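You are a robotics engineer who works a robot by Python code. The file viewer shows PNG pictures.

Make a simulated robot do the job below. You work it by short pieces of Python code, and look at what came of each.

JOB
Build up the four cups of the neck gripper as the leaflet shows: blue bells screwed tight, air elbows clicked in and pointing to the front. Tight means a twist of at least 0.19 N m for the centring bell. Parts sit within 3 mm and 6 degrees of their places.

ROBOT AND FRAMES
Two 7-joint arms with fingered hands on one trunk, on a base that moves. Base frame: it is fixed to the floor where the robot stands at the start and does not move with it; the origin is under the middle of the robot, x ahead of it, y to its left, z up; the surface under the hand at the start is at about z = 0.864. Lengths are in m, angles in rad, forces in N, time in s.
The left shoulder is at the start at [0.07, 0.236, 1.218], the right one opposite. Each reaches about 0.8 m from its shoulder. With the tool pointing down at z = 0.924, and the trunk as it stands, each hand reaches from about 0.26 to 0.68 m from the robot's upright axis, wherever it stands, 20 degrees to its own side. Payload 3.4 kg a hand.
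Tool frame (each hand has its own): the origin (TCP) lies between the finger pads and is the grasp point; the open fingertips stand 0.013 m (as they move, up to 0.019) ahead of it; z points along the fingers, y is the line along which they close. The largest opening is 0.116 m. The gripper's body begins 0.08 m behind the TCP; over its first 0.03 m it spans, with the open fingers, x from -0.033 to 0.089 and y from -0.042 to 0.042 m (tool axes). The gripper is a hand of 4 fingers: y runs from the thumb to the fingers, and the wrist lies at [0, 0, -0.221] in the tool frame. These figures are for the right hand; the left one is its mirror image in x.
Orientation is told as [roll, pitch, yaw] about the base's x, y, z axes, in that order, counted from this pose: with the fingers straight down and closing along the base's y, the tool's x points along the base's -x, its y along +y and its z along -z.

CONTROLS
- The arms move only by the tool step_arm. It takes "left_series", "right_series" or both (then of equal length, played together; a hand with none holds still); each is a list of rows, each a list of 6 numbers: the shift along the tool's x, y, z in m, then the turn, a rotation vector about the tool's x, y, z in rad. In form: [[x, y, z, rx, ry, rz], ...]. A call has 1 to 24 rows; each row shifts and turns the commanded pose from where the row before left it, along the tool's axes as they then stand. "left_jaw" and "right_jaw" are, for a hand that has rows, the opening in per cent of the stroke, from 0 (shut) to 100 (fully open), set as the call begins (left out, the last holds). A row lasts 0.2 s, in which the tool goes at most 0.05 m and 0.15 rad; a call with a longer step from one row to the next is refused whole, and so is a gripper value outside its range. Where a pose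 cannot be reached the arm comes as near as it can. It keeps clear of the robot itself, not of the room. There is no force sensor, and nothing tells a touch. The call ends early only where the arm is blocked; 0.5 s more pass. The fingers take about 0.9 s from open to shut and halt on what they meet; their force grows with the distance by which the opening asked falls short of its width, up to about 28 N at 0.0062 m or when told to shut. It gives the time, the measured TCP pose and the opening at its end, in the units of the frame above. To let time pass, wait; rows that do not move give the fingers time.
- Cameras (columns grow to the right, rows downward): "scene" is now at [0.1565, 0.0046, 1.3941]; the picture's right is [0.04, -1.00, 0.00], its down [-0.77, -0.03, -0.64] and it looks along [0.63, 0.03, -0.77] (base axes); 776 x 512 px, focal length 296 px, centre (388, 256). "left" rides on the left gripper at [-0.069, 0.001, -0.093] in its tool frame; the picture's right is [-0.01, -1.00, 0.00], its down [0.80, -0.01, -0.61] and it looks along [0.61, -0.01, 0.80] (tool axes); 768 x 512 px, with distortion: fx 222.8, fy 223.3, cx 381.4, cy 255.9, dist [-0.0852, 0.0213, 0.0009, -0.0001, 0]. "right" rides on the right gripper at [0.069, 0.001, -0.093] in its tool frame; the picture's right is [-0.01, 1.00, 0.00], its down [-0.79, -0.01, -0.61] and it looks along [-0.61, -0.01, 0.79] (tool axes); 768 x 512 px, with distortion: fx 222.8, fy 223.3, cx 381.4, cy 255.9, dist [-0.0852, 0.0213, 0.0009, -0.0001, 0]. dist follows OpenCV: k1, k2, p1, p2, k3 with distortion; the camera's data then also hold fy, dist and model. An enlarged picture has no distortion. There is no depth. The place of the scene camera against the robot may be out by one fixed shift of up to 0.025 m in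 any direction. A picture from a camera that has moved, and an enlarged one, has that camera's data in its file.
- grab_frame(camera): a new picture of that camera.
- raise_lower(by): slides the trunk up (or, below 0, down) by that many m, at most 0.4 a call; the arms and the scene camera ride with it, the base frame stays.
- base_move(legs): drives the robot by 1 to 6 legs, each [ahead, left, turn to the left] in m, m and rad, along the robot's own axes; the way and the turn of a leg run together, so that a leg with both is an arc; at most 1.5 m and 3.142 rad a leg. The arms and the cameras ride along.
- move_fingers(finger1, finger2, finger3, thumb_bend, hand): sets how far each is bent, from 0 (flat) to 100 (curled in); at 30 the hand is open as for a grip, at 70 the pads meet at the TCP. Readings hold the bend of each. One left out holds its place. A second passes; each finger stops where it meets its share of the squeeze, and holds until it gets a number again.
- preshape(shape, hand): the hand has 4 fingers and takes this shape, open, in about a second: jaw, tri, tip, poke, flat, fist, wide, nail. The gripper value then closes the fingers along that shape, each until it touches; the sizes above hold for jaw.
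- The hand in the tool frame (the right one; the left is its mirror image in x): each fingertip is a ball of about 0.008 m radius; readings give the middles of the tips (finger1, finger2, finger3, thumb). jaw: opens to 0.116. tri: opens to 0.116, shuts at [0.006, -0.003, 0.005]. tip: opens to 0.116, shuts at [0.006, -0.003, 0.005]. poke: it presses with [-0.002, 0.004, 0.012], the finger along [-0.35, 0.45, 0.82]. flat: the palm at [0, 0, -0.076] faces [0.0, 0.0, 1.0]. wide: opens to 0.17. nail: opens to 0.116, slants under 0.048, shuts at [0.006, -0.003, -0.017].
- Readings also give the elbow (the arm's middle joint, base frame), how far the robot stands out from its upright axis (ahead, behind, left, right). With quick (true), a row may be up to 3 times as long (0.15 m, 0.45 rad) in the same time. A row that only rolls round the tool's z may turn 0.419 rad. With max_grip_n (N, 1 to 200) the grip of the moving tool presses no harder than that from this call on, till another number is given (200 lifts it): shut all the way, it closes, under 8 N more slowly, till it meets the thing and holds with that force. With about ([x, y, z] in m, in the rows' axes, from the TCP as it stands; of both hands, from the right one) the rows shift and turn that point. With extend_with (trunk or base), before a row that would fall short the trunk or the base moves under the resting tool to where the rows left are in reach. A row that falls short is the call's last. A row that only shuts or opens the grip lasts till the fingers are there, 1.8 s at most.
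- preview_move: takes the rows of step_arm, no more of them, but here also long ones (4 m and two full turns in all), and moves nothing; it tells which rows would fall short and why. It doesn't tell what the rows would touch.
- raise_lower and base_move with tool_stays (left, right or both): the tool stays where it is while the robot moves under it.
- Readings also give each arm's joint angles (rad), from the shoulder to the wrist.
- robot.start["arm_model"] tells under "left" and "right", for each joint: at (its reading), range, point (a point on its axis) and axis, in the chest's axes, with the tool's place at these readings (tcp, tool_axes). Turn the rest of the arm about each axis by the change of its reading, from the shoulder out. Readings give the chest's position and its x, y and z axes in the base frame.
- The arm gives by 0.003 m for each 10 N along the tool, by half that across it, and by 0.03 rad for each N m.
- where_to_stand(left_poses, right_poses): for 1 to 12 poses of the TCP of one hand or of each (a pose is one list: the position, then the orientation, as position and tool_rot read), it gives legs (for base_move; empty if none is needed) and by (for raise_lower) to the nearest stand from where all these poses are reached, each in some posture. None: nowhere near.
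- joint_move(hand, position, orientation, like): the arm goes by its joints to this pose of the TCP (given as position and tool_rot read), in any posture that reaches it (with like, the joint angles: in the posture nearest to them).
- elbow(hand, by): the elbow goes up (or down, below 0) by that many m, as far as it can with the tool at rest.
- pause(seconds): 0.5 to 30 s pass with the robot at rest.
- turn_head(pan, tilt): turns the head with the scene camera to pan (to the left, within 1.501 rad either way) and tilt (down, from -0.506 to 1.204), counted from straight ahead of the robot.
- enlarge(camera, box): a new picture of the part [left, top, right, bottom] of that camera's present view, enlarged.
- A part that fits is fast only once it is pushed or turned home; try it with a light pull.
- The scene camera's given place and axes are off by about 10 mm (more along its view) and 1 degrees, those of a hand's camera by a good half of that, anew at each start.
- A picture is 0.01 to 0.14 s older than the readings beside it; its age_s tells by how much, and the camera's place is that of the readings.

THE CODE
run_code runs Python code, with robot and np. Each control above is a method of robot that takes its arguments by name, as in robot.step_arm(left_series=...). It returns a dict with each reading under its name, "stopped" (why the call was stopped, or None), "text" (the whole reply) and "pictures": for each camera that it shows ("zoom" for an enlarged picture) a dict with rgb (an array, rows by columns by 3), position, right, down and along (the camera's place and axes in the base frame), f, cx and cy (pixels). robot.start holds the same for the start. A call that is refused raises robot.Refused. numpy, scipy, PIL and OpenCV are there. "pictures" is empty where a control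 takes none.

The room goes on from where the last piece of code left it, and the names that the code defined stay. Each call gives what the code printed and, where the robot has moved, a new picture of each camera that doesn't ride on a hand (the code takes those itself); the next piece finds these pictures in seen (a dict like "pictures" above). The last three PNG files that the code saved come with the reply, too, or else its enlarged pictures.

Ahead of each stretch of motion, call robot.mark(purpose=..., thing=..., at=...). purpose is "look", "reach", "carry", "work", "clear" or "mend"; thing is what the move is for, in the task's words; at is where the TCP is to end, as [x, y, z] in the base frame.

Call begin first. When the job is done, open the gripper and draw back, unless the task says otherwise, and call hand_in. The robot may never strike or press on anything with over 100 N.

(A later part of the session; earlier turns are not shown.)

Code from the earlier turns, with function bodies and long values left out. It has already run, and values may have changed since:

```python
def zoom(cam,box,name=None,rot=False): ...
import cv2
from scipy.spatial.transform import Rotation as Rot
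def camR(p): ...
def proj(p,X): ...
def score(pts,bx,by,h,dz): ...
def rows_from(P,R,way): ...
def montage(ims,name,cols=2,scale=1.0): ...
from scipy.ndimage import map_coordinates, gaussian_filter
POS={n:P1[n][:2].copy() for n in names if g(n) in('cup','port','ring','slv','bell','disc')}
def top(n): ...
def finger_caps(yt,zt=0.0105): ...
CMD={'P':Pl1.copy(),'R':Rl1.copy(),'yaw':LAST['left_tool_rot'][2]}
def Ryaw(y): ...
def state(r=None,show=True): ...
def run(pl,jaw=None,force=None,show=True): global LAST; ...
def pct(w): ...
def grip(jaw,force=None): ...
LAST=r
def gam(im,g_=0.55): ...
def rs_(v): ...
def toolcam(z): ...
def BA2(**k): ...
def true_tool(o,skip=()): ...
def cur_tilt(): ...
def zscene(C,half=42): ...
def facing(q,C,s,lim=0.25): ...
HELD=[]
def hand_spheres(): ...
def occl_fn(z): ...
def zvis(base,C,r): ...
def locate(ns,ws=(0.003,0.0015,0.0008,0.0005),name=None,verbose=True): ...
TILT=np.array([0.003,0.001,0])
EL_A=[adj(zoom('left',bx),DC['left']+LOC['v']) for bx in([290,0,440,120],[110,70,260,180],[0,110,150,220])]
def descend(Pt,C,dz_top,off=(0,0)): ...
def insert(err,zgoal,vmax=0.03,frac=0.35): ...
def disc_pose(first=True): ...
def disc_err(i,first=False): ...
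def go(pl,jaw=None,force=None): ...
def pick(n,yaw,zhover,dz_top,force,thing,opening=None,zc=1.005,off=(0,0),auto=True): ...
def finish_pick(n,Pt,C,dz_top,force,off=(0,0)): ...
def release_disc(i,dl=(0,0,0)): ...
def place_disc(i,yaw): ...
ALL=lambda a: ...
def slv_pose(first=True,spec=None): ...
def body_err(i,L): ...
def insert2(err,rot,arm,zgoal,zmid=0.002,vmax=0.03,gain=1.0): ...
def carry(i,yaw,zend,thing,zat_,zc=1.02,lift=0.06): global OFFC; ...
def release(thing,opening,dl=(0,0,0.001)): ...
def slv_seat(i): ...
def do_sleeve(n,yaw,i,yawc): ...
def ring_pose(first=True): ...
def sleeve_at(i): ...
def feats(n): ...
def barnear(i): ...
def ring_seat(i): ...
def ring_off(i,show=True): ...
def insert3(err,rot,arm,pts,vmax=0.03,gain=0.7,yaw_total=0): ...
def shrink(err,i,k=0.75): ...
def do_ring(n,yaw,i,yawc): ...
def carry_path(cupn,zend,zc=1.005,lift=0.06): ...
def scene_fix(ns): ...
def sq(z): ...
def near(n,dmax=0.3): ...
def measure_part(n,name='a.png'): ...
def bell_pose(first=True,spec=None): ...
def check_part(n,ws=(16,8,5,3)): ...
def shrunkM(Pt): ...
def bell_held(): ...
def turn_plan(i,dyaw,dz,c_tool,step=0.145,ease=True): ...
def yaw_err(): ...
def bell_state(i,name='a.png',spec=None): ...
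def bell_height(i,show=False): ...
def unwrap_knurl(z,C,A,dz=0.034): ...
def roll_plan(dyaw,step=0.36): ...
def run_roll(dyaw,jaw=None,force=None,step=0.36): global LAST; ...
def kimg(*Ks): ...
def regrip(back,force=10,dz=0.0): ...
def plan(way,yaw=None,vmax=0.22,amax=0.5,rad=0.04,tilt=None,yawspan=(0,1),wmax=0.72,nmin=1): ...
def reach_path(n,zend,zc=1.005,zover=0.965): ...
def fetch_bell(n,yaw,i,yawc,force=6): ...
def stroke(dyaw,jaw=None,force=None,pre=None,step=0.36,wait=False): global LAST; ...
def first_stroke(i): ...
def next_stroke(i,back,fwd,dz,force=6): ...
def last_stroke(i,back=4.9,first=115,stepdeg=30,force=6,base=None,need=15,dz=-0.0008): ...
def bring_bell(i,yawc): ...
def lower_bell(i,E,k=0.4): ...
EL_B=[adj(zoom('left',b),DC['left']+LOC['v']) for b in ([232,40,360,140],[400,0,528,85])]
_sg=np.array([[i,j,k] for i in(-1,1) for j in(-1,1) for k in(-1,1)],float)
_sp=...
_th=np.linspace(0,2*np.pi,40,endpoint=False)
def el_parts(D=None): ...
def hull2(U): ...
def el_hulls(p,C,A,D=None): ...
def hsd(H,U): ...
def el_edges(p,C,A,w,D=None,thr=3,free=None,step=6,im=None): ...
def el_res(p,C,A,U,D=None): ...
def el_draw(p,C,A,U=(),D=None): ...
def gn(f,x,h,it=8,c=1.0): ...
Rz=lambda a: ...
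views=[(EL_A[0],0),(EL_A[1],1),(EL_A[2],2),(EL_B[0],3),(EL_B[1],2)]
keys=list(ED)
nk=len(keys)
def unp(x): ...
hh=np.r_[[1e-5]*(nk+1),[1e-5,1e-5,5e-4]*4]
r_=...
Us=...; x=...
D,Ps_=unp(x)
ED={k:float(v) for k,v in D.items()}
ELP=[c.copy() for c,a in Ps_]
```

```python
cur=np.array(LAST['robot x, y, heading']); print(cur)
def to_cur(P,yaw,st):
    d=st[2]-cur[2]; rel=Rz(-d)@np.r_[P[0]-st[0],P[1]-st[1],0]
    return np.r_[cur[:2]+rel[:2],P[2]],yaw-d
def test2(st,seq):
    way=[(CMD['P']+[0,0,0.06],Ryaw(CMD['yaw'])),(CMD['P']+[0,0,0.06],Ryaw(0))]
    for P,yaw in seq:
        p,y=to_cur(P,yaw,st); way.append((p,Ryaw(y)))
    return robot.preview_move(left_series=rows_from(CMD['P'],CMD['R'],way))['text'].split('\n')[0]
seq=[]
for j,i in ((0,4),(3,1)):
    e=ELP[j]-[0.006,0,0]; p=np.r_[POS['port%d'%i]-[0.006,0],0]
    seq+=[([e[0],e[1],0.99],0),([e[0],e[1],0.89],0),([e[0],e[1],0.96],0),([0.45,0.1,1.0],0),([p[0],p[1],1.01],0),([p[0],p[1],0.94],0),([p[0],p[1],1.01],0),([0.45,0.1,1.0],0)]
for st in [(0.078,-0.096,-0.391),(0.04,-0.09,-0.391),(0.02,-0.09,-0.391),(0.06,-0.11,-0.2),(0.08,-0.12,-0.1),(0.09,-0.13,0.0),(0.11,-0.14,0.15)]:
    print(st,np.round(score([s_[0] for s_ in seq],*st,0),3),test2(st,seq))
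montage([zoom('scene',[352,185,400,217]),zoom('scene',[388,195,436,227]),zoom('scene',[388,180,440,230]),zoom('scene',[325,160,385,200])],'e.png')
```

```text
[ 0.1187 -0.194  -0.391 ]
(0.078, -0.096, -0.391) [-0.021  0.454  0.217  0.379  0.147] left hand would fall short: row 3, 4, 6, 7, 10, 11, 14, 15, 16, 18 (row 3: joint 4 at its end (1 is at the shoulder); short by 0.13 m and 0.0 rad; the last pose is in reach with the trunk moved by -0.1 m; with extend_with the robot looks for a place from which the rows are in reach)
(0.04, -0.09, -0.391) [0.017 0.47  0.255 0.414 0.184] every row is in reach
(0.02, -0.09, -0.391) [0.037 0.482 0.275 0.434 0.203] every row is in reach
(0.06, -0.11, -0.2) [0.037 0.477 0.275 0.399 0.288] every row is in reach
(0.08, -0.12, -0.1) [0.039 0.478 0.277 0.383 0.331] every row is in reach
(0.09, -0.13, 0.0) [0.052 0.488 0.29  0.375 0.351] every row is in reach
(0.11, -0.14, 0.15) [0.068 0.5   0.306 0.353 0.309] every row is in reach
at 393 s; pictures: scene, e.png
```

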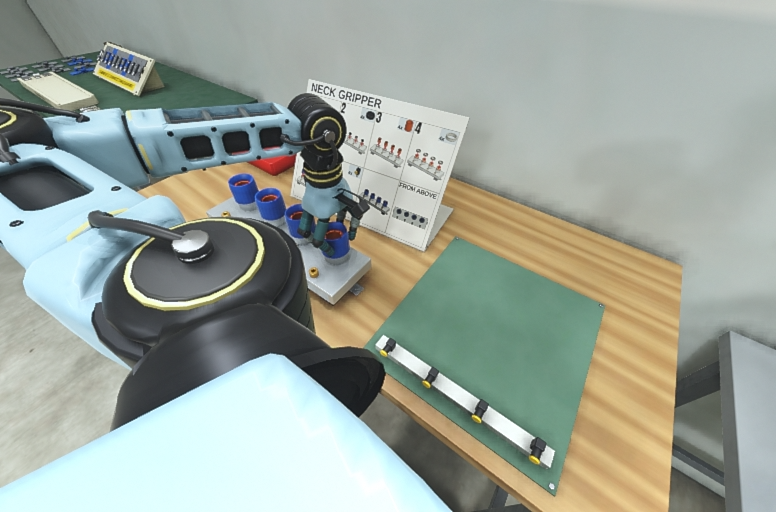

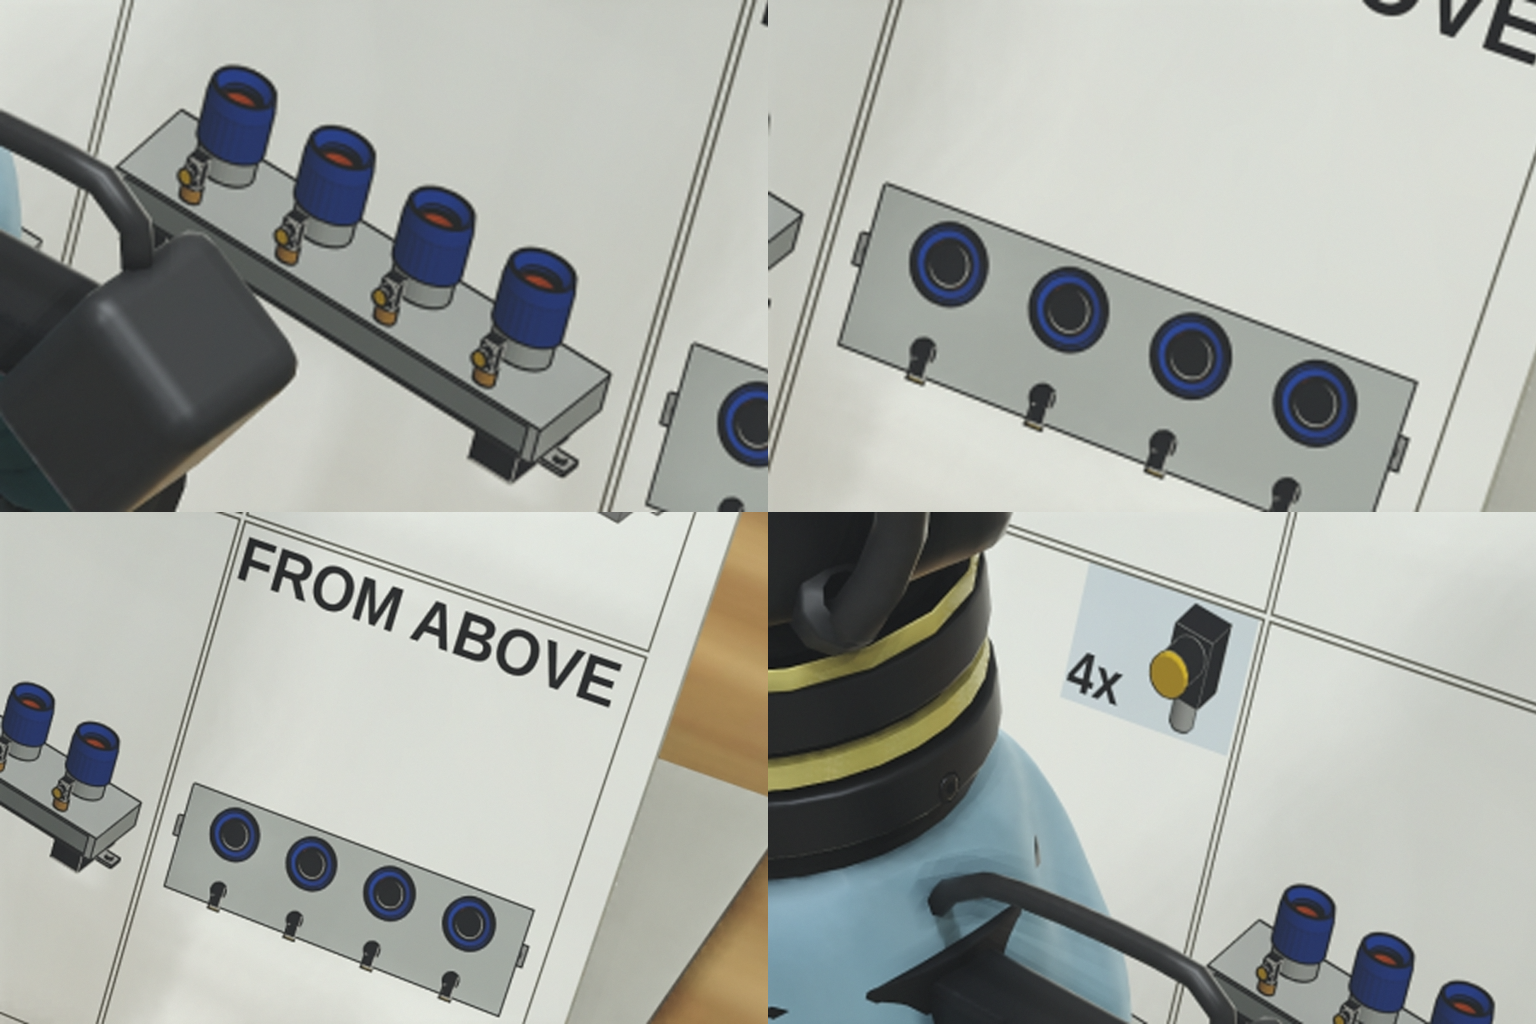

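```python
robot.mark(purpose='work',thing='blue bell',at=[*map(float,POS['cup1']),0.97])
h,im=last_stroke(1,back=2.7,first=60,stepdeg=25,base=7.5,dz=0.0)
E,im=bell_state(1)
```

```text
t 396.8 P [0.5363 0.1876 0.9706] err mm [-1.8 -0.5 -0.4] mrad [-5.6 -0.8 11.3] grip 0.0593 q [1.494, 2.175, -1.613, 2.155, -1.585, 1.466, -0.148] stopped None
   lag 11.3 [[-0.0196, 0.0366, 0.0056], [0.0187, 0.0377, 0.005], [0.0185, -0.0366, 0.0049], [-0.0191, -0.0383, 0.0045]]
scene: bell edge - rim mm -8.68 (foot 2.01 55 57 )
t 399.5 P [0.5368 0.1886 0.9713] err mm [-1.3  0.5  0.3] mrad [ 1.6 -1.8 13.5] grip 0.042 q [1.492, 2.171, -1.618, 2.159, -1.595, 1.461, -1.187] stopped None
   lag 13.5 [[-0.0195, 0.0287, 0.0052], [0.0192, 0.0276, 0.0056], [0.0185, -0.0275, 0.0053], [-0.019, -0.0289, 0.0044]]
turned 1039
scene: bell edge - rim mm -8.71 (foot 1.57 56 57 )
t 400.6 P [0.5367 0.1889 0.9711] err mm [-1.4  0.8  0.1] mrad [-0.6 -5.1 11.8] grip 0.0415 q [1.485, 2.175, -1.6, 2.162, -1.587, 1.466, -1.623] stopped None
   turned 1064 lag 11.8 [[-0.0191, 0.0292, 0.0045], [0.0192, 0.0276, 0.0056], [0.0187, -0.0266, 0.0036], [-0.0193, -0.028, 0.0035]]
scene: bell edge - rim mm -8.84 (foot 1.59 57 57 )
t 401.8 P [0.5379 0.1889 0.9711] err mm [-0.2  0.8  0.1] mrad [ 4.6 -3.7 25.1] grip 0.0405 q [1.461, 2.176, -1.574, 2.164, -1.576, 1.464, -2.047] stopped None
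   turned 1089 lag 25.1 [[-0.0191, 0.0292, 0.0045], [0.0193, 0.0284, 0.0033], [0.0187, -0.0266, 0.0036], [-0.019, -0.0266, 0.0037]]
scene: bell edge - rim mm -8.99 (foot 1.68 54 57 )
locate {'port2': [(25, 25), (42, 42)]} P [0.5368 0.1901 0.9711] true-cmd mm [-1.31  1.99  0.06] tilt mrad [ 5.5  9.1 24.7]
body mm [ -2.87   1.54 -22.35] tilt deg [ 0.2 -3. ] n [70, 4, 13, 1] med mm 0.056
bottom - rim mm [ 3.2  -3.21 -2.26] lean deg [2.13 1.31]
tips [[-0.0191, 0.0292, 0.0045], [0.0193, 0.0284, 0.0033], [0.0187, -0.0266, 0.0036], [-0.019, -0.0266, 0.0037]] | yaw lag mrad read 25.1 cam 24.6
at 402 s; pictures: scene, a.png
```

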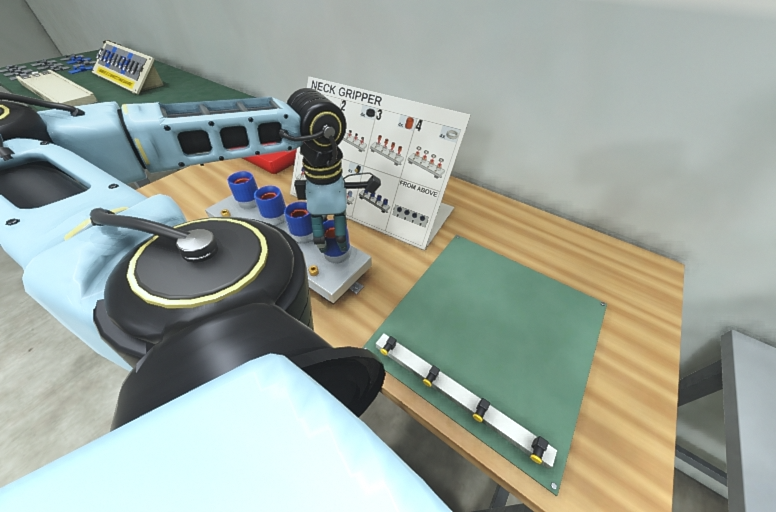

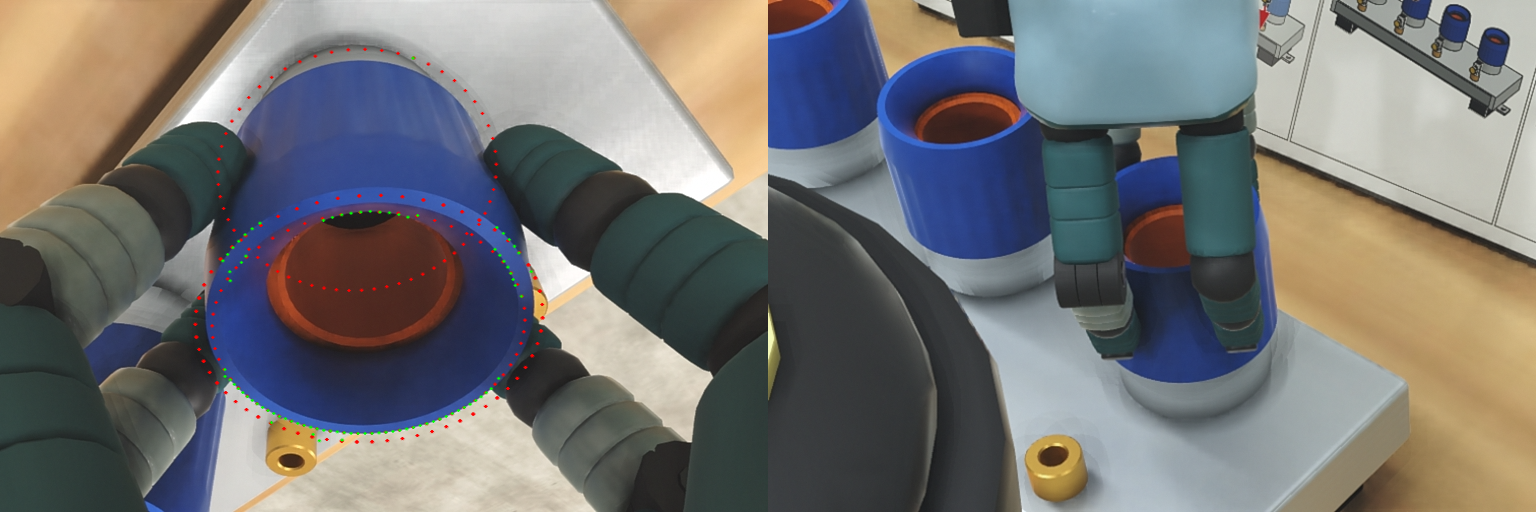

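```python
run_roll(-np.radians(12),step=0.3); l1=yaw_err(); print('lag',l1,LAST['left_fingertips'])
C_,A_,im=bell_pose(True); locate(barnear(1)); body_err(1,0.0462)
if l1>28:
    release('blue bell',0.059,dl=(0,0,0)); print('lag after',yaw_err(),np.degrees(CMD['yaw']))
montage([im,zscene(top('cup1')+[0,0,0.01])],'a.png')
```

```text
t 403.0 P [0.5369 0.1909 0.9716] err mm [-1.2  2.8  0.6] mrad [ 1.3 -6.4 40.6] grip 0.0408 q [1.449, 2.178, -1.567, 2.161, -1.569, 1.456, -2.246] stopped None
lag 40.59028010370268 [[-0.0187, 0.0313, 0.0052], [0.0191, 0.027, 0.0046], [0.0189, -0.0281, 0.0035], [-0.019, -0.0268, 0.0038]]
body mm [ -1.15  -0.48 -19.89] tilt deg [-2.3 -2.2] n [58, 1, 25, 20] med mm 0.077
locate {'port1': [(5, 5)], 'port2': [(23, 25), (42, 42)]} P [0.5365 0.1911 0.9713] true-cmd mm [-1.58  3.01  0.29] tilt mrad [ 3.4  7.  38.9]
bottom - rim mm [ 1.11 -0.98 -4.46] lean deg [0.6  2.73]
t 404.9 P [0.5373 0.1882 0.9707] err mm [-0.8  0.1 -0.3] mrad [ 1.2 -6.4  8.6] grip 0.0596 q [1.447, 2.176, -1.569, 2.161, -1.567, 1.454, -2.276] stopped None
lag after 8.590394548514576 -62.48626808265529
at 405 s; pictures: scene, a.png
```

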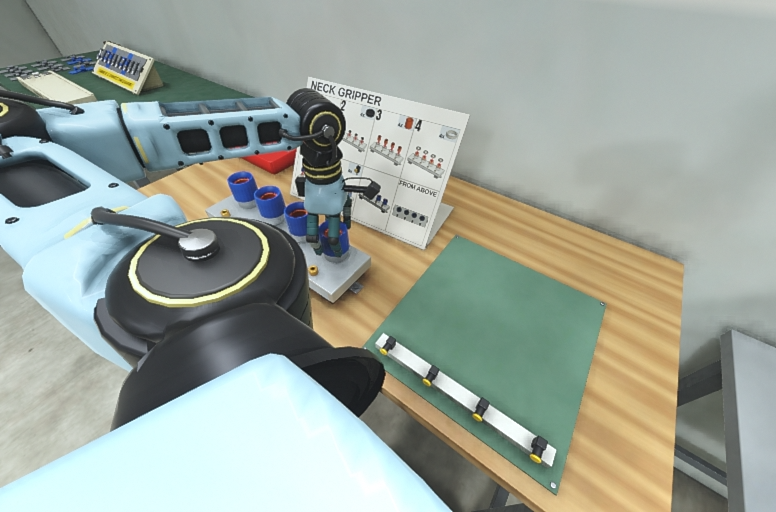

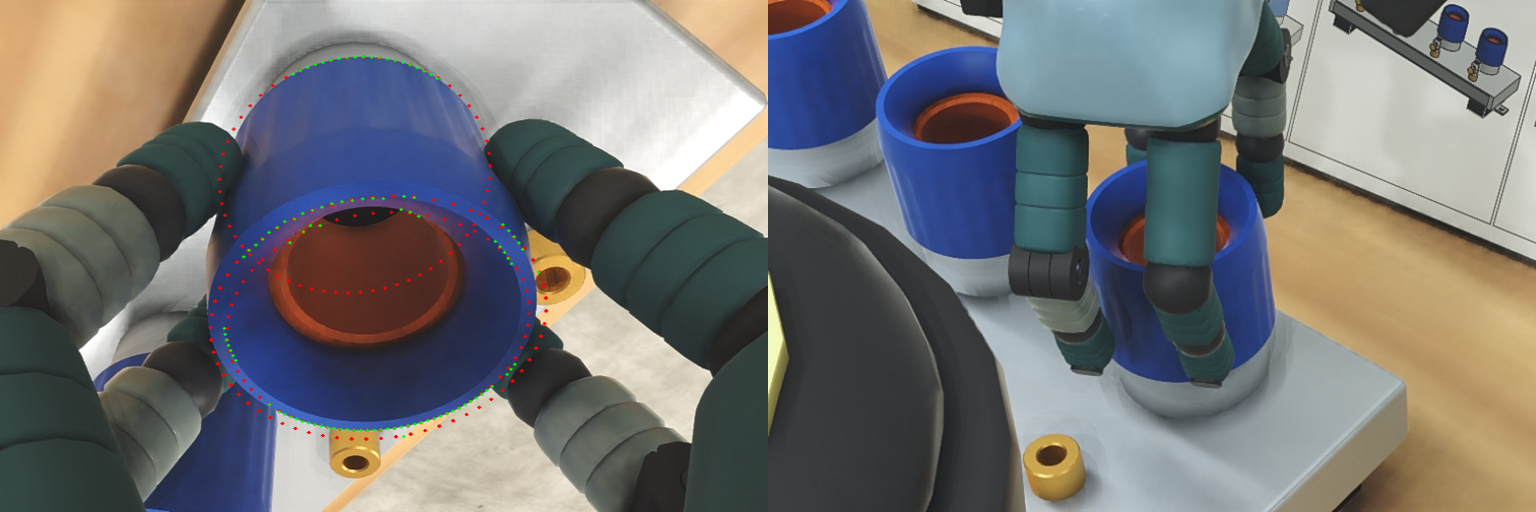

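```python
HELD[:]=[]; ELYAW=-0.0185
robot.mark(purpose='reach',thing='air elbow',at=[float(ELP[0][0]),float(ELP[0][1]),0.895])
p0=CMD['P'].copy()
go(plan([[p0[0],p0[1],1.035],[0.53,0.10,1.025],[0.525,0.055,1.005]],yaw=ELYAW,tilt=TILT,vmax=0.2,amax=0.35,yawspan=(0.3,1.0),rad=0.03))
LAST=robot.preshape(shape='tri',hand='left'); print(LAST['left_fingertips'],LAST['left_bend'])
Pb,Rb=state()
r=robot.base_move(legs=[[-0.0723,0.0625,0.26]],tool_stays='left'); LAST=r; print(r['text'])
state()
b=robot.grab_frame(camera='left')['pictures']['left']; montage([b['rgb'],zoom('scene',[330,130,560,283])],'a.png')
```

```text
13 every row is in reach
t 408.0 P [0.5249 0.0549 1.004 ] err mm [-0.1 -0.1 -1. ] mrad [0.  0.9 7.5] grip 0.0596 q [1.419, 1.95, -1.396, 2.433, -1.511, 1.552, -0.7] stopped None
[[-0.0189, 0.0655, 0.0049], [0.0192, 0.065, 0.0048], [0.019, -0.0649, 0.0052], [-0.0191, -0.0664, 0.0049]] [31.0, 31.0, 31.0, 30.0]
t 408.9 P [0.5249 0.0549 1.004 ] err mm [-0.1 -0.1 -1. ] mrad [0.  0.9 7.5] grip 0.1158 q [1.419, 1.95, -1.396, 2.433, -1.51, 1.55, -0.702] stopped None
clock: 411.8
left_position: [0.5257, 0.0533, 1.0053]
left_tool_rot: [0.0, -0.002, -0.009]
left_grip_width: 0.1158
left_shape: tri
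left_bend: [30.0, 30.0, 30.0, 30.0]
left_fingertips: [[-0.0191, 0.0658, 0.0051], [0.0191, 0.0658, 0.0048], [0.0185, -0.0662, 0.0052], [-0.0191, -0.0664, 0.0049]]
left_joint angles: [1.436, 1.044, -1.382, 2.007, -1.606, 1.663, -0.489]
left_elbow: [0.3564, 0.309, 1.2019]
right_position: [0.5816, -0.357, 1.224]
right_tool_rot: [0.001, 0.002, -0.134]
right_grip_width: 0.1156
right_shape: jaw
right_bend: [30.0, 30.0, 30.0, 30.0]
right_fingertips: [[0.019, 0.0662, 0.0047], [-0.0189, 0.0658, 0.0049], [-0.0198, -0.0657, 0.0055], [0.0194, -0.0659, 0.0045]]
right_joint angles: [1.97, 0.438, -1.464, 1.066, -1.372, 1.981, 2.26]
right_elbow: [0.3285, -0.4801, 1.3199]
trunk travel left (down, up): [-0.723, 0.217]
robot x, y, heading: [0.0658, -0.1139, -0.136]
stands out: [0.593, 0.263, 0.526, 0.394]
chest position: [0.0704, -0.1142, 1.2158]
chest axes: [[0.991, -0.1341, -0.003], [0.1341, 0.991, 0.0], [0.003, -0.0004, 1.0]]
head pan, tilt: [0.998, 0.819]
t 411.8 P [0.5257 0.0533 1.0053] err mm [ 0.7 -1.7  0.3] mrad [-3.  -3.   9.5] grip 0.1158 q [1.436, 1.044, -1.382, 2.007, -1.606, 1.663, -0.489] stopped None
at 412 s; pictures: scene, a.png
```

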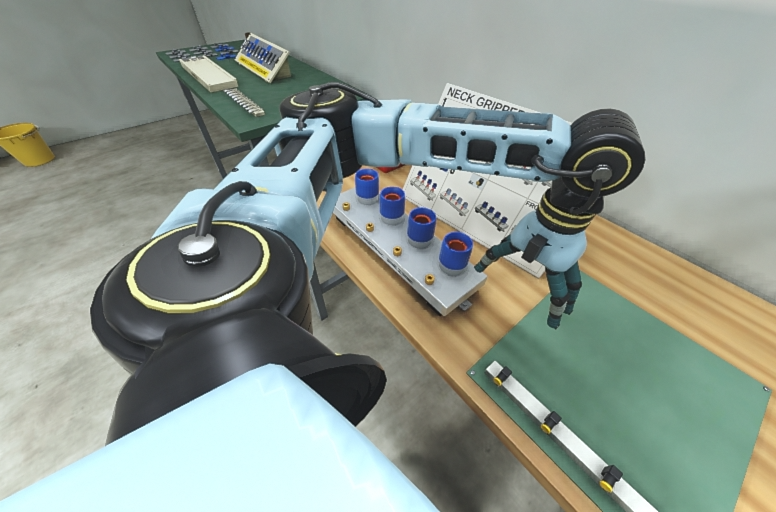

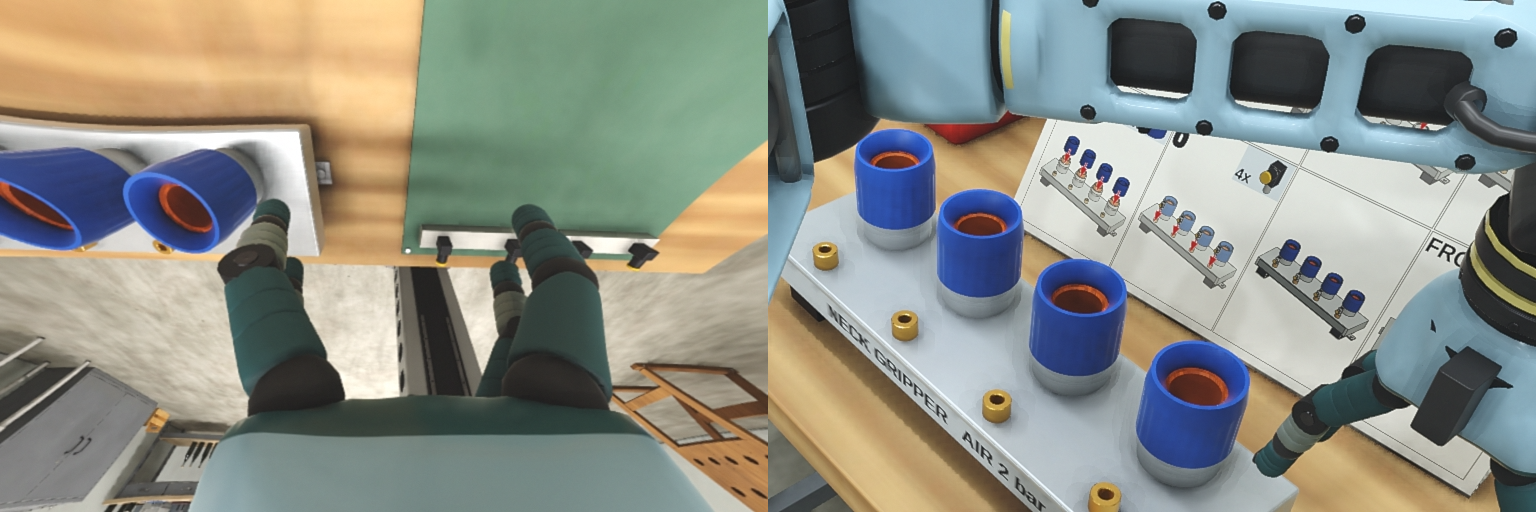

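```python
robot.mark(purpose='reach',thing='air elbow',at=[0.446,-0.004,0.895])
tg=np.array([0.4459,-0.0038,0.932])-np.array([-0.001,0.0,0.0])
go(plan([[tg[0],tg[1],0.97],tg],yaw=ELYAW-0.008,tilt=TILT,vmax=0.15,amax=0.3),jaw=pct(0.034))
print(LAST['left_fingertips'],LAST['left_bend'],LAST['left_grip_width'])
b=robot.grab_frame(camera='left')['pictures']['left']; z=zoom('left',[320,170,485,280])
montage([b['rgb'],gam(z),gam(zoom('scene',[440,290,590,390]))],'a.png')
```

```text
7 every row is in reach
t 414.5 P [ 0.448  -0.0062  0.9294] err mm [ 1.1 -2.4 -2.6] mrad [-6.9  2.1  9.5] grip 0.033 q [1.283, 0.948, -1.492, 2.227, -1.799, 1.546, -0.178] stopped None
[[-0.019, 0.0256, 0.0048], [0.0189, 0.0255, 0.0057], [0.0187, -0.0252, 0.0059], [-0.0186, -0.0247, 0.0048]] [58.0, 58.0, 59.0, 59.0] 0.033
at 414 s; pictures: scene, a.png
```

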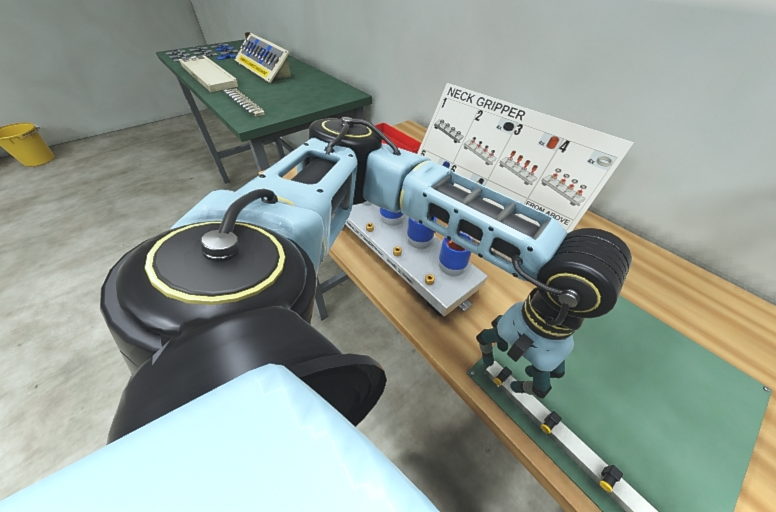

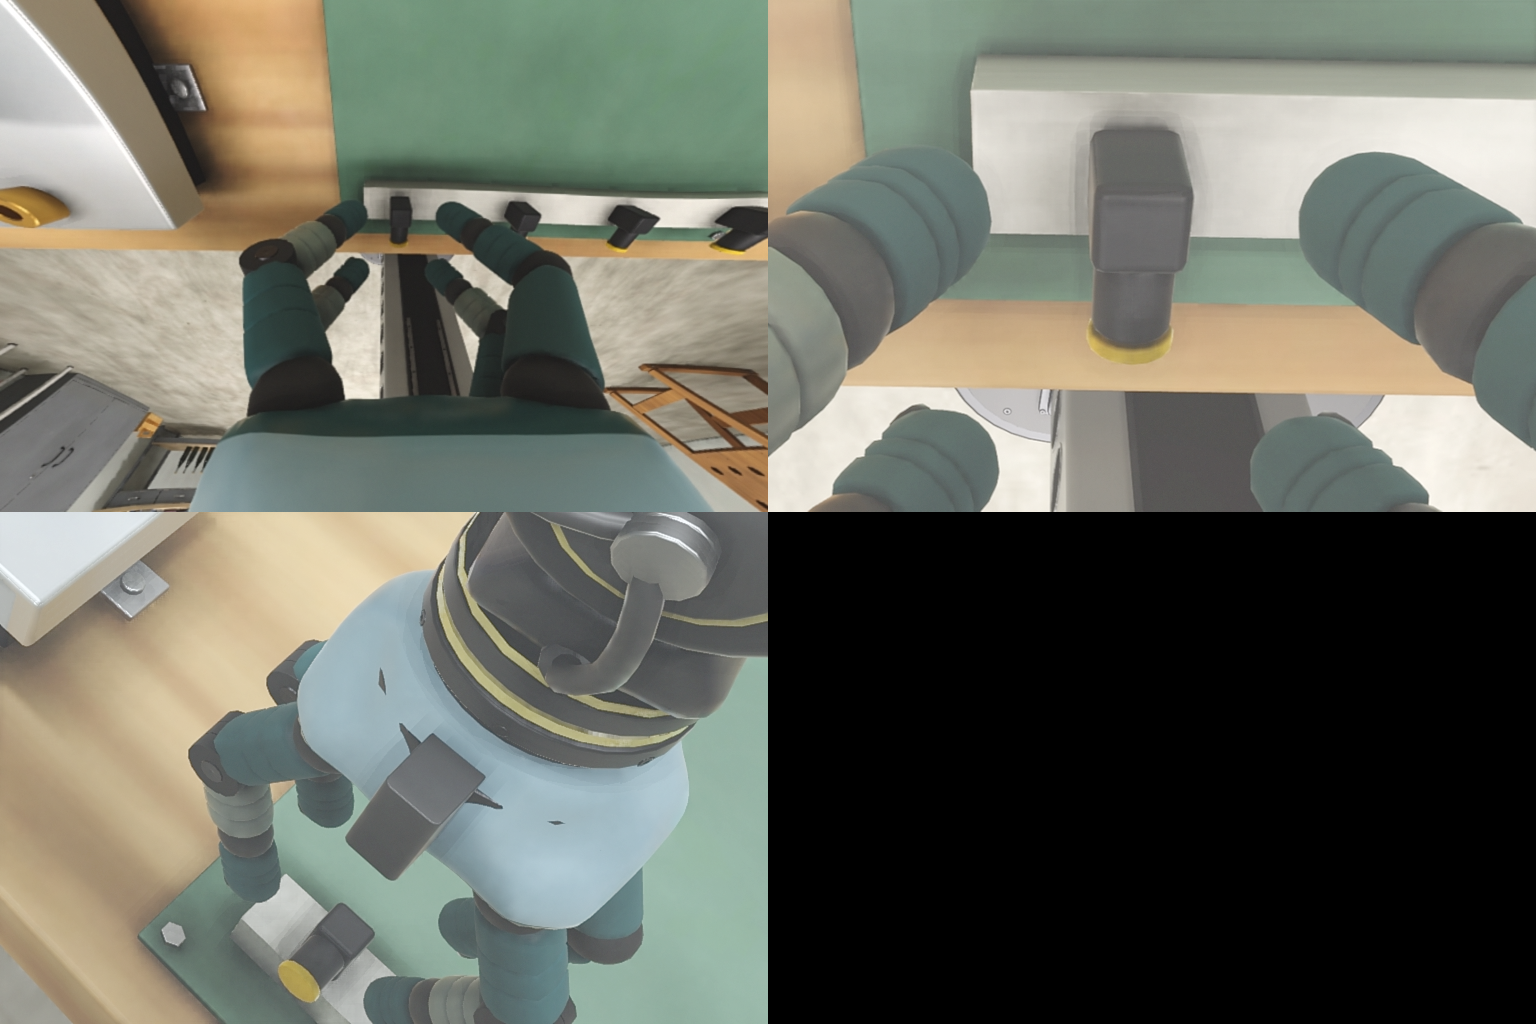

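```python
ELH={}
def el_fit(C0,A0,box=None,ws=(24,12,6,3),rs=0.03,use_occl=True,label=''):
    """the elbow's pose in the tool frame, from one enlarged hand picture"""
    b=robot.grab_frame(camera='left')['pictures']['left']
    if box is None:
        c=proj(toolcam(b),C0+A0@[-0.005,0,-0.015])[0]; box=[int(c[0]-66),int(c[1]-44),int(c[0]+66),int(c[1]+44)]
    z=zoom('left',box); t=toolcam(z); free=occl_fn(z) if use_occl else None
    im=gaussian_filter(np.sqrt(np.asarray(z['rgb'],float)/255)*255,(1.2,1.2,0)); v=np.zeros(6)
    PA=lambda v:(C0+v[:3],A0@Rot.from_rotvec(v[3:]).as_matrix())
    for w in ws:
        U=el_edges(t,*PA(v),w,thr=1.5,free=free,step=4,im=im)
        v,r=gn(lambda v:np.r_[el_res(t,*PA(v),U),v[3:]/rs,v[:3]/0.01],v,[2e-5]*3+[1e-3]*3,it=6,c=max(0.8,w/4))
    C,A=PA(v); ELH.update(C=C,A=A,z=z,U=U)
    e=Rot.from_matrix(A@AT.T).as_rotvec()
    print(label,'elbow top in tool mm',np.round(C*1e3,2),'turn deg',np.round(np.degrees(e),2),'n',len(U),'med px',round(float(np.median(np.abs(r))),2))
    return C,A,el_draw(t,C,A,U)
AT=np.diag([-1.,1,-1])
P,R=state(show=False)
C0=R.T@(ELP[0]-P); A0=R.T@Rz(ELYAW); print(C0)
C,A,im=el_fit(C0,A0,rs=0.002)
Rt=Rz(ELYAW)@A.T; Pt=ELP[0]-Rt@C; print('true',Pt,'true-cmd',(Pt-CMD['P'])*1e3,'true-read',(Pt-P)*1e3)
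montage([im],'a.png')
```

```text
[-0.004  -0.0004  0.0279]
 elbow top in tool mm [-4.57 -1.66 28.13] turn deg [ 1.74 -1.41  0.08] n 149 med px 0.65
true [ 0.4481 -0.0059  0.9298] true-cmd [ 1.1608 -2.0848 -2.2234] true-read [0.0608 0.3152 0.3766]
at 414 s; pictures: a.png
```

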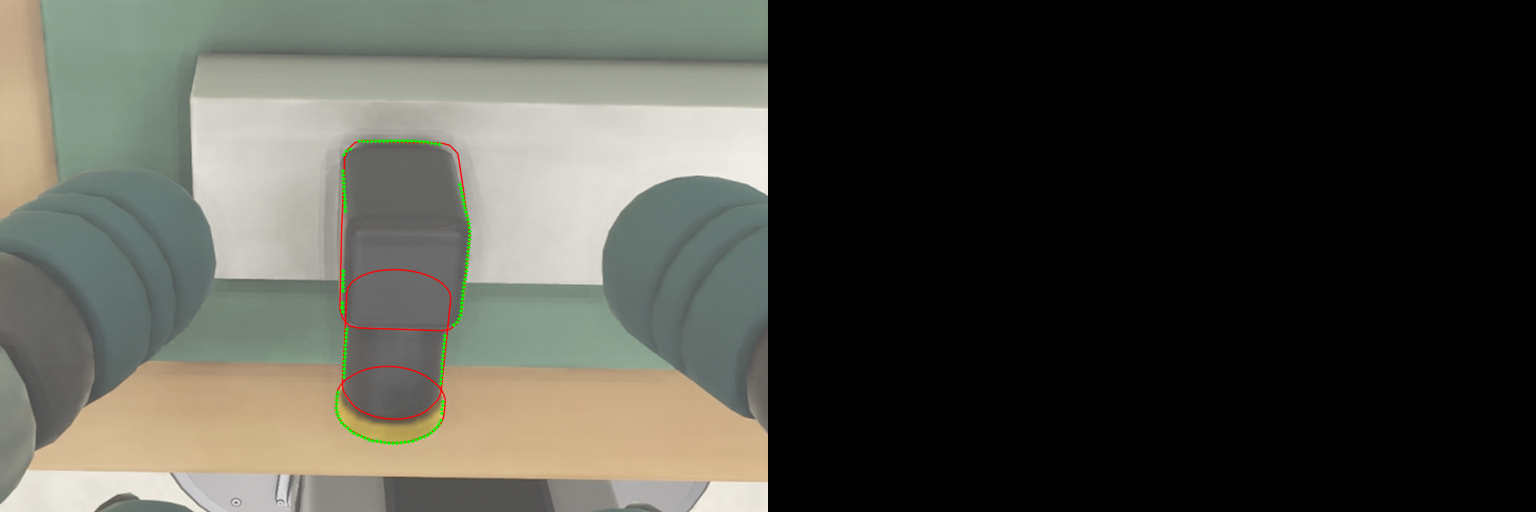

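```python
def gn(f,x,h,it=8,c=1.0,nprior=0):
    x=np.array(x,float); h=np.ones(len(x))*h
    for _ in range(it):
        r=f(x); J=np.array([(f(x+np.eye(len(x))[i]*h[i])-r) for i in range(len(x))]).T; w=1/(1+(r/c)**2)
        if nprior: w[-nprior:]=1
        d=np.linalg.solve(J.T@(J*w[:,None])+1e-7*np.eye(len(x)),-J.T@(w*r)); x=x+d*h
        if np.abs(d).max()<0.1: break
    return x,f(x)
def tip_free(t,extra=0.0008):
    S=[]
    for tx,ty,tz in LAST['left_fingertips']:
        if tx>0: continue
        sg=np.sign(ty); caps=finger_caps(abs(ty),tz)
        for (a,ra),(b_,rb) in zip(caps[:-1],caps[1:]):
            for u in np.linspace(0,1,5):
                p=a+(b_-a)*u; S.append((np.array([tx,sg*p[0],p[1]]),ra+(rb-ra)*u+extra))
    o=t['position']; Cs=np.array([c-o for c,r in S]); rs=np.array([r for c,r in S]); Dn=np.linalg.norm(Cs,axis=1); cosr=np.sqrt(np.clip(1-(rs/Dn)**2,0,1)); Cs/=Dn[:,None]
    def free(U):
        d=np.c_[(U[:,0]-t['cx'])/t['f'],(U[:,1]-t['cy'])/t['f'],np.ones(len(U))]@camR(t).T; d/=np.linalg.norm(d,axis=1)[:,None]
        return ~np.any(d@Cs.T>cosr,1)
    return free
def el_fit(C0,A0,box=None,ws=(24,12,6,4,3),rs=0.03,z=None,label=''):
    if z is None:
        b=robot.grab_frame(camera='left')['pictures']['left']
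        if box is None:
            c=proj(toolcam(b),C0+A0@[-0.003,0,-0.018])[0]; box=[int(c[0]-66),int(c[1]-44),int(c[0]+66),int(c[1]+44)]
        z=zoom('left',box)
    t=toolcam(z); free=tip_free(t)
    im=gaussian_filter(np.sqrt(np.asarray(z['rgb'],float)/255)*255,(1.2,1.2,0)); v=np.zeros(6)
    PA=lambda v:(C0+v[:3],A0@Rot.from_rotvec(v[3:]).as_matrix())
    for w in ws:
        U=el_edges(t,*PA(v),w,thr=1.5,free=free,step=4,im=im)
        v,r=gn(lambda v:np.r_[el_res(t,*PA(v),U),3*v[3:]/rs,3*v[:3]/0.005],v,[2e-5]*3+[1e-3]*3,it=8,c=max(0.8,w/4),nprior=6)
    C,A=PA(v); ELH.update(C=C,A=A,z=z,U=U)
    e=Rot.from_matrix(AT.T@A).as_rotvec()
    print(label,'elbow top in tool mm',np.round(C*1e3,2),'turn deg (own axes)',np.round(np.degrees(e),2),'n',len(U),'med px',round(float(np.median(np.abs(r))),2))
    return C,A,el_draw(t,C,A,U)
ims=[]
for rs in (0.003,0.05):
    C,A,im=el_fit(C0,A0,rs=rs); ims.append(im)
    Rt=Rz(ELYAW)@A.T; Pt=ELP[0]-Rt@C; print('true',Pt,'true-cmd',(Pt-CMD['P'])*1e3,'true-read',(Pt-P)*1e3)
montage([im[100:470,230:570].repeat(2,0).repeat(2,1) for im in ims],'a.png')
```

```text
elbow top in tool mm [-4.7  -1.84 28.58] turn deg (own axes) [ 0.25 -0.18 -0.09] n 168 med px 0.4
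true [ 0.4473 -0.0047  0.9301] true-cmd [ 0.4446 -0.9198 -1.9172] true-read [-0.6554  1.4802  0.6828]
 elbow top in tool mm [-4.44 -1.85 28.75] turn deg (own axes) [-0.17 -0.66 -0.1 ] n 150 med px 0.55
true [ 0.4478 -0.0049  0.9303] true-cmd [ 0.9404 -1.1229 -1.6968] true-read [-0.1596  1.2771  0.9032]
at 414 s; pictures: a.png
```

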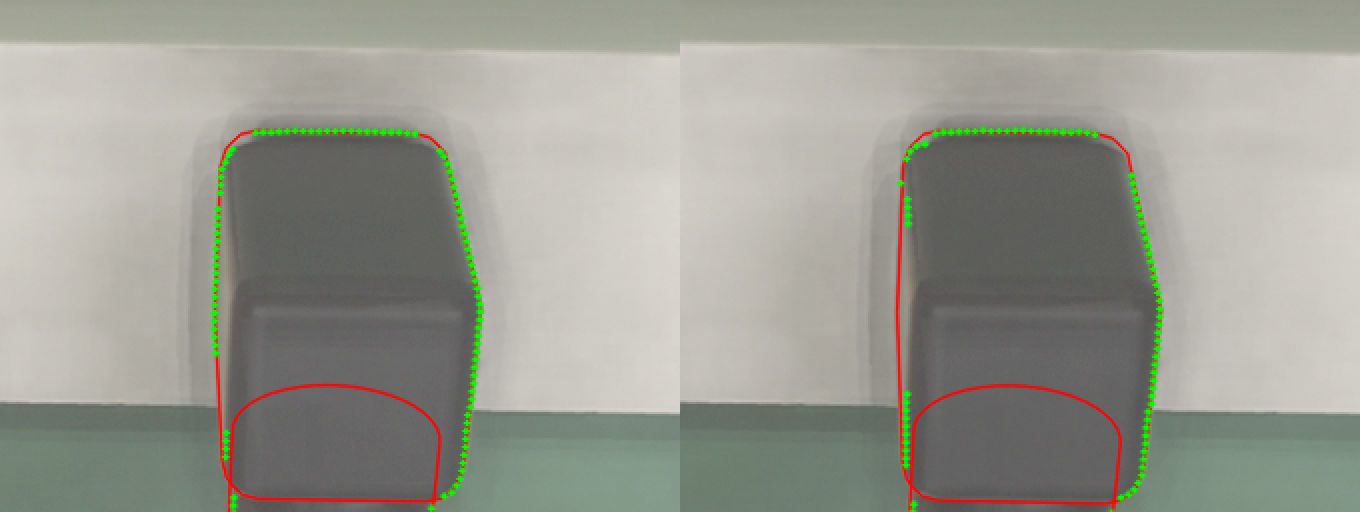

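```python
GT=np.array([-0.020,0.0002,-0.003])
def el_descend(C,k=0.0,off=None):
    d=CMD['R']@(C-GT); p0=CMD['P'].copy()
    run(plan([p0+[d[0],d[1],d[2]*0.55],p0+d],vmax=0.06,amax=0.15,rad=0.006,tilt=cur_tilt()),jaw=pct(0.026))
C,A,im=el_fit(C0,A0,rs=0.003)
el_descend(C)
P,R=state(show=False); C,A,im=el_fit(GT,R.T@Rz(ELYAW),rs=0.003); print(LAST['left_fingertips'])
montage([im,gam(zoom('scene',[460,335,560,402]))],'a.png')
```

```text
elbow top in tool mm [-4.7  -1.84 28.58] turn deg (own axes) [ 0.24 -0.18 -0.09] n 167 med px 0.41
t 416.0 P [ 0.4345 -0.0069  0.8987] err mm [ 3.  -1.6 -1.7] mrad [-4.9  2.   9.5] grip 0.0259 q [1.216, 0.942, -1.546, 2.243, -1.897, 1.494, -0.143] stopped None
 elbow top in tool mm [-19.3   -0.57  -1.19] turn deg (own axes) [ 0.07 -0.17 -0.19] n 152 med px 0.78
[[-0.0194, 0.0219, 0.0056], [0.0188, 0.0216, 0.0038], [0.0193, -0.0208, 0.0037], [-0.0185, -0.0209, 0.0036]]
at 416 s; pictures: scene, a.png
```

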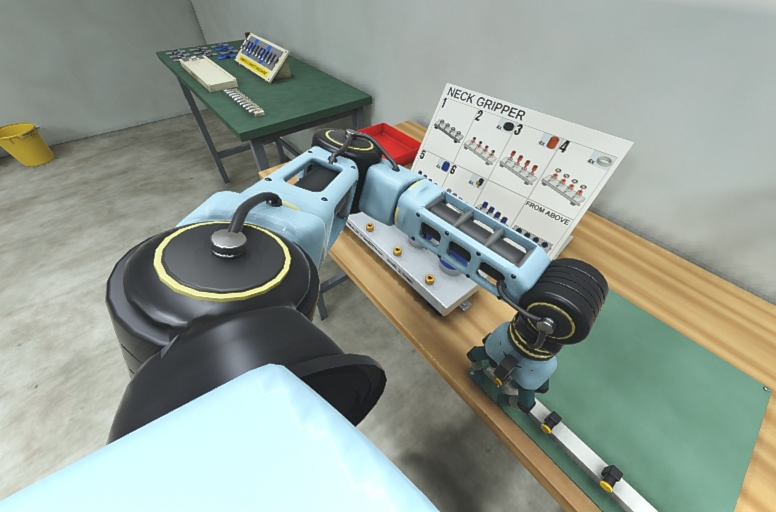

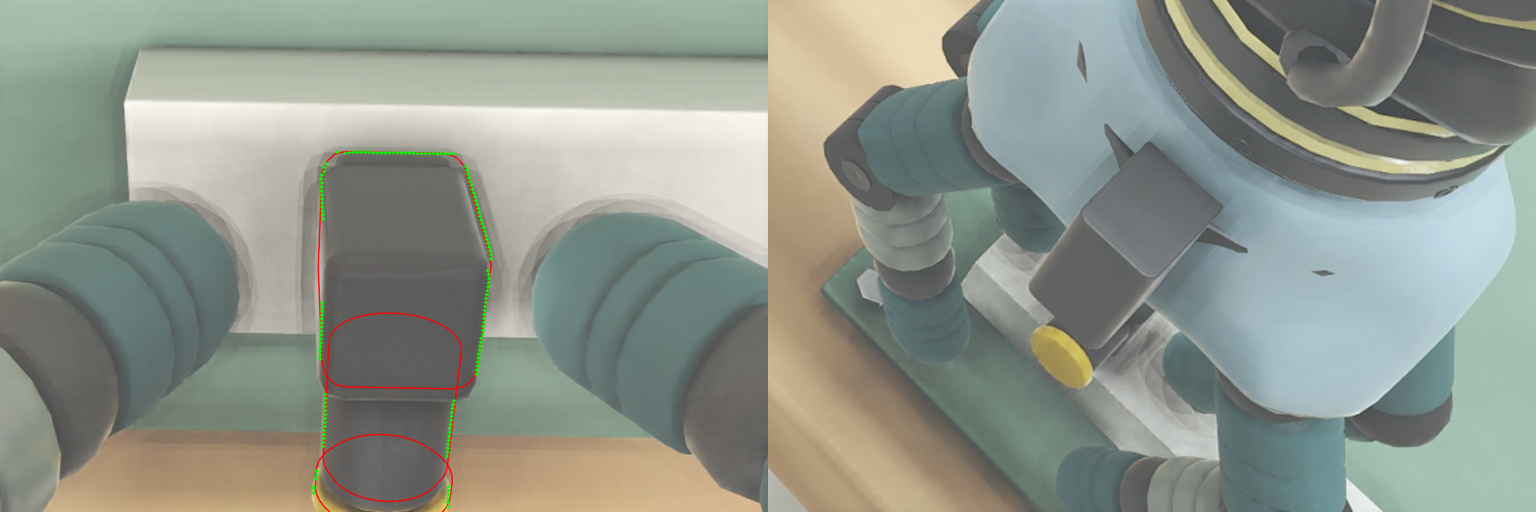

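```python
EB=[325,176,475,276]
C,A,im=el_fit(GT+[0.001,0,0.001],R.T@Rz(ELYAW),box=EB,rs=0.003)
montage([im,gam(zoom('left',[370,180,434,223]))],'a.png')
```

```text
elbow top in tool mm [-21.05   0.16  -5.36] turn deg (own axes) [ 0.1  -0.17 -0.13] n 135 med px 0.66
at 416 s; pictures: a.png
```

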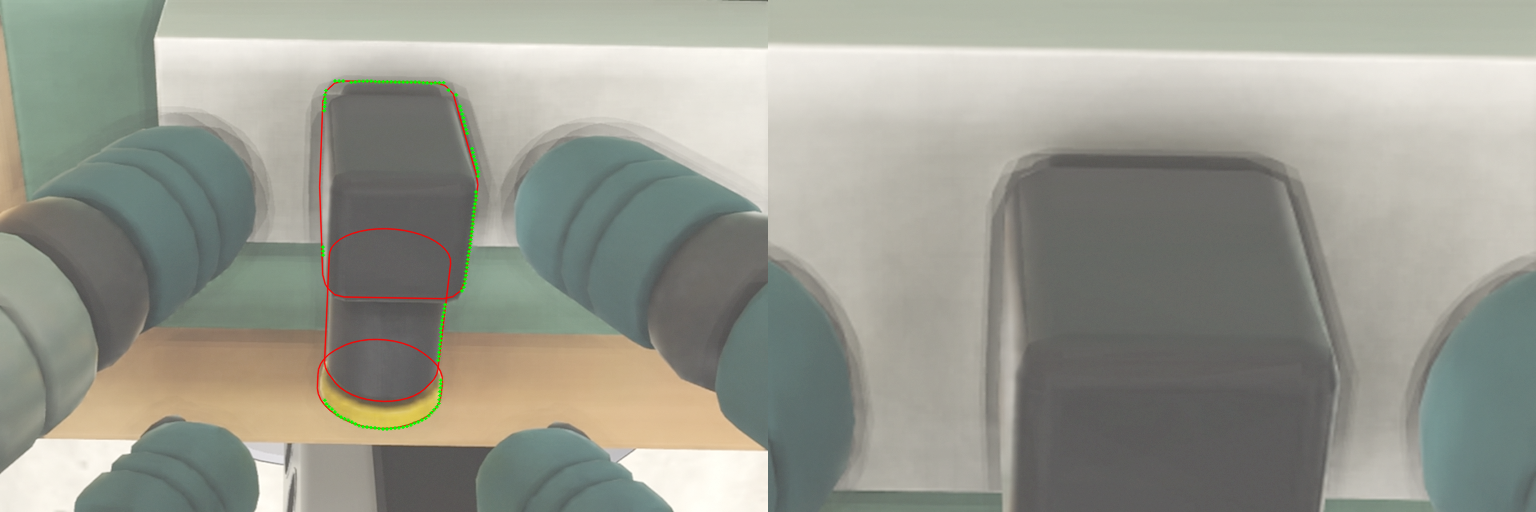

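```python
EZ0=zoom('left',EB)
grip(0,12); print(LAST['left_fingertips'],LAST['left_bend'])
EZ1=zoom('left',EB)
montage([gam(EZ0),gam(EZ1),gam(zoom('scene',[460,335,560,402]))],'a.png')
```

```text
t 417.5 P [ 0.4347 -0.0064  0.8983] err mm [ 3.2 -1.1 -2.1] mrad [-4.9  2.   9.5] grip 0.0084 q [1.216, 0.946, -1.546, 2.243, -1.899, 1.492, -0.145] stopped None
[[-0.0187, 0.0139, 0.0046], [0.0189, 0.0077, 0.0051], [0.0191, -0.0077, 0.005], [-0.0191, -0.0147, 0.0053]] [66.0, 70.0, 70.0, 66.0]
at 418 s; pictures: scene, a.png
```

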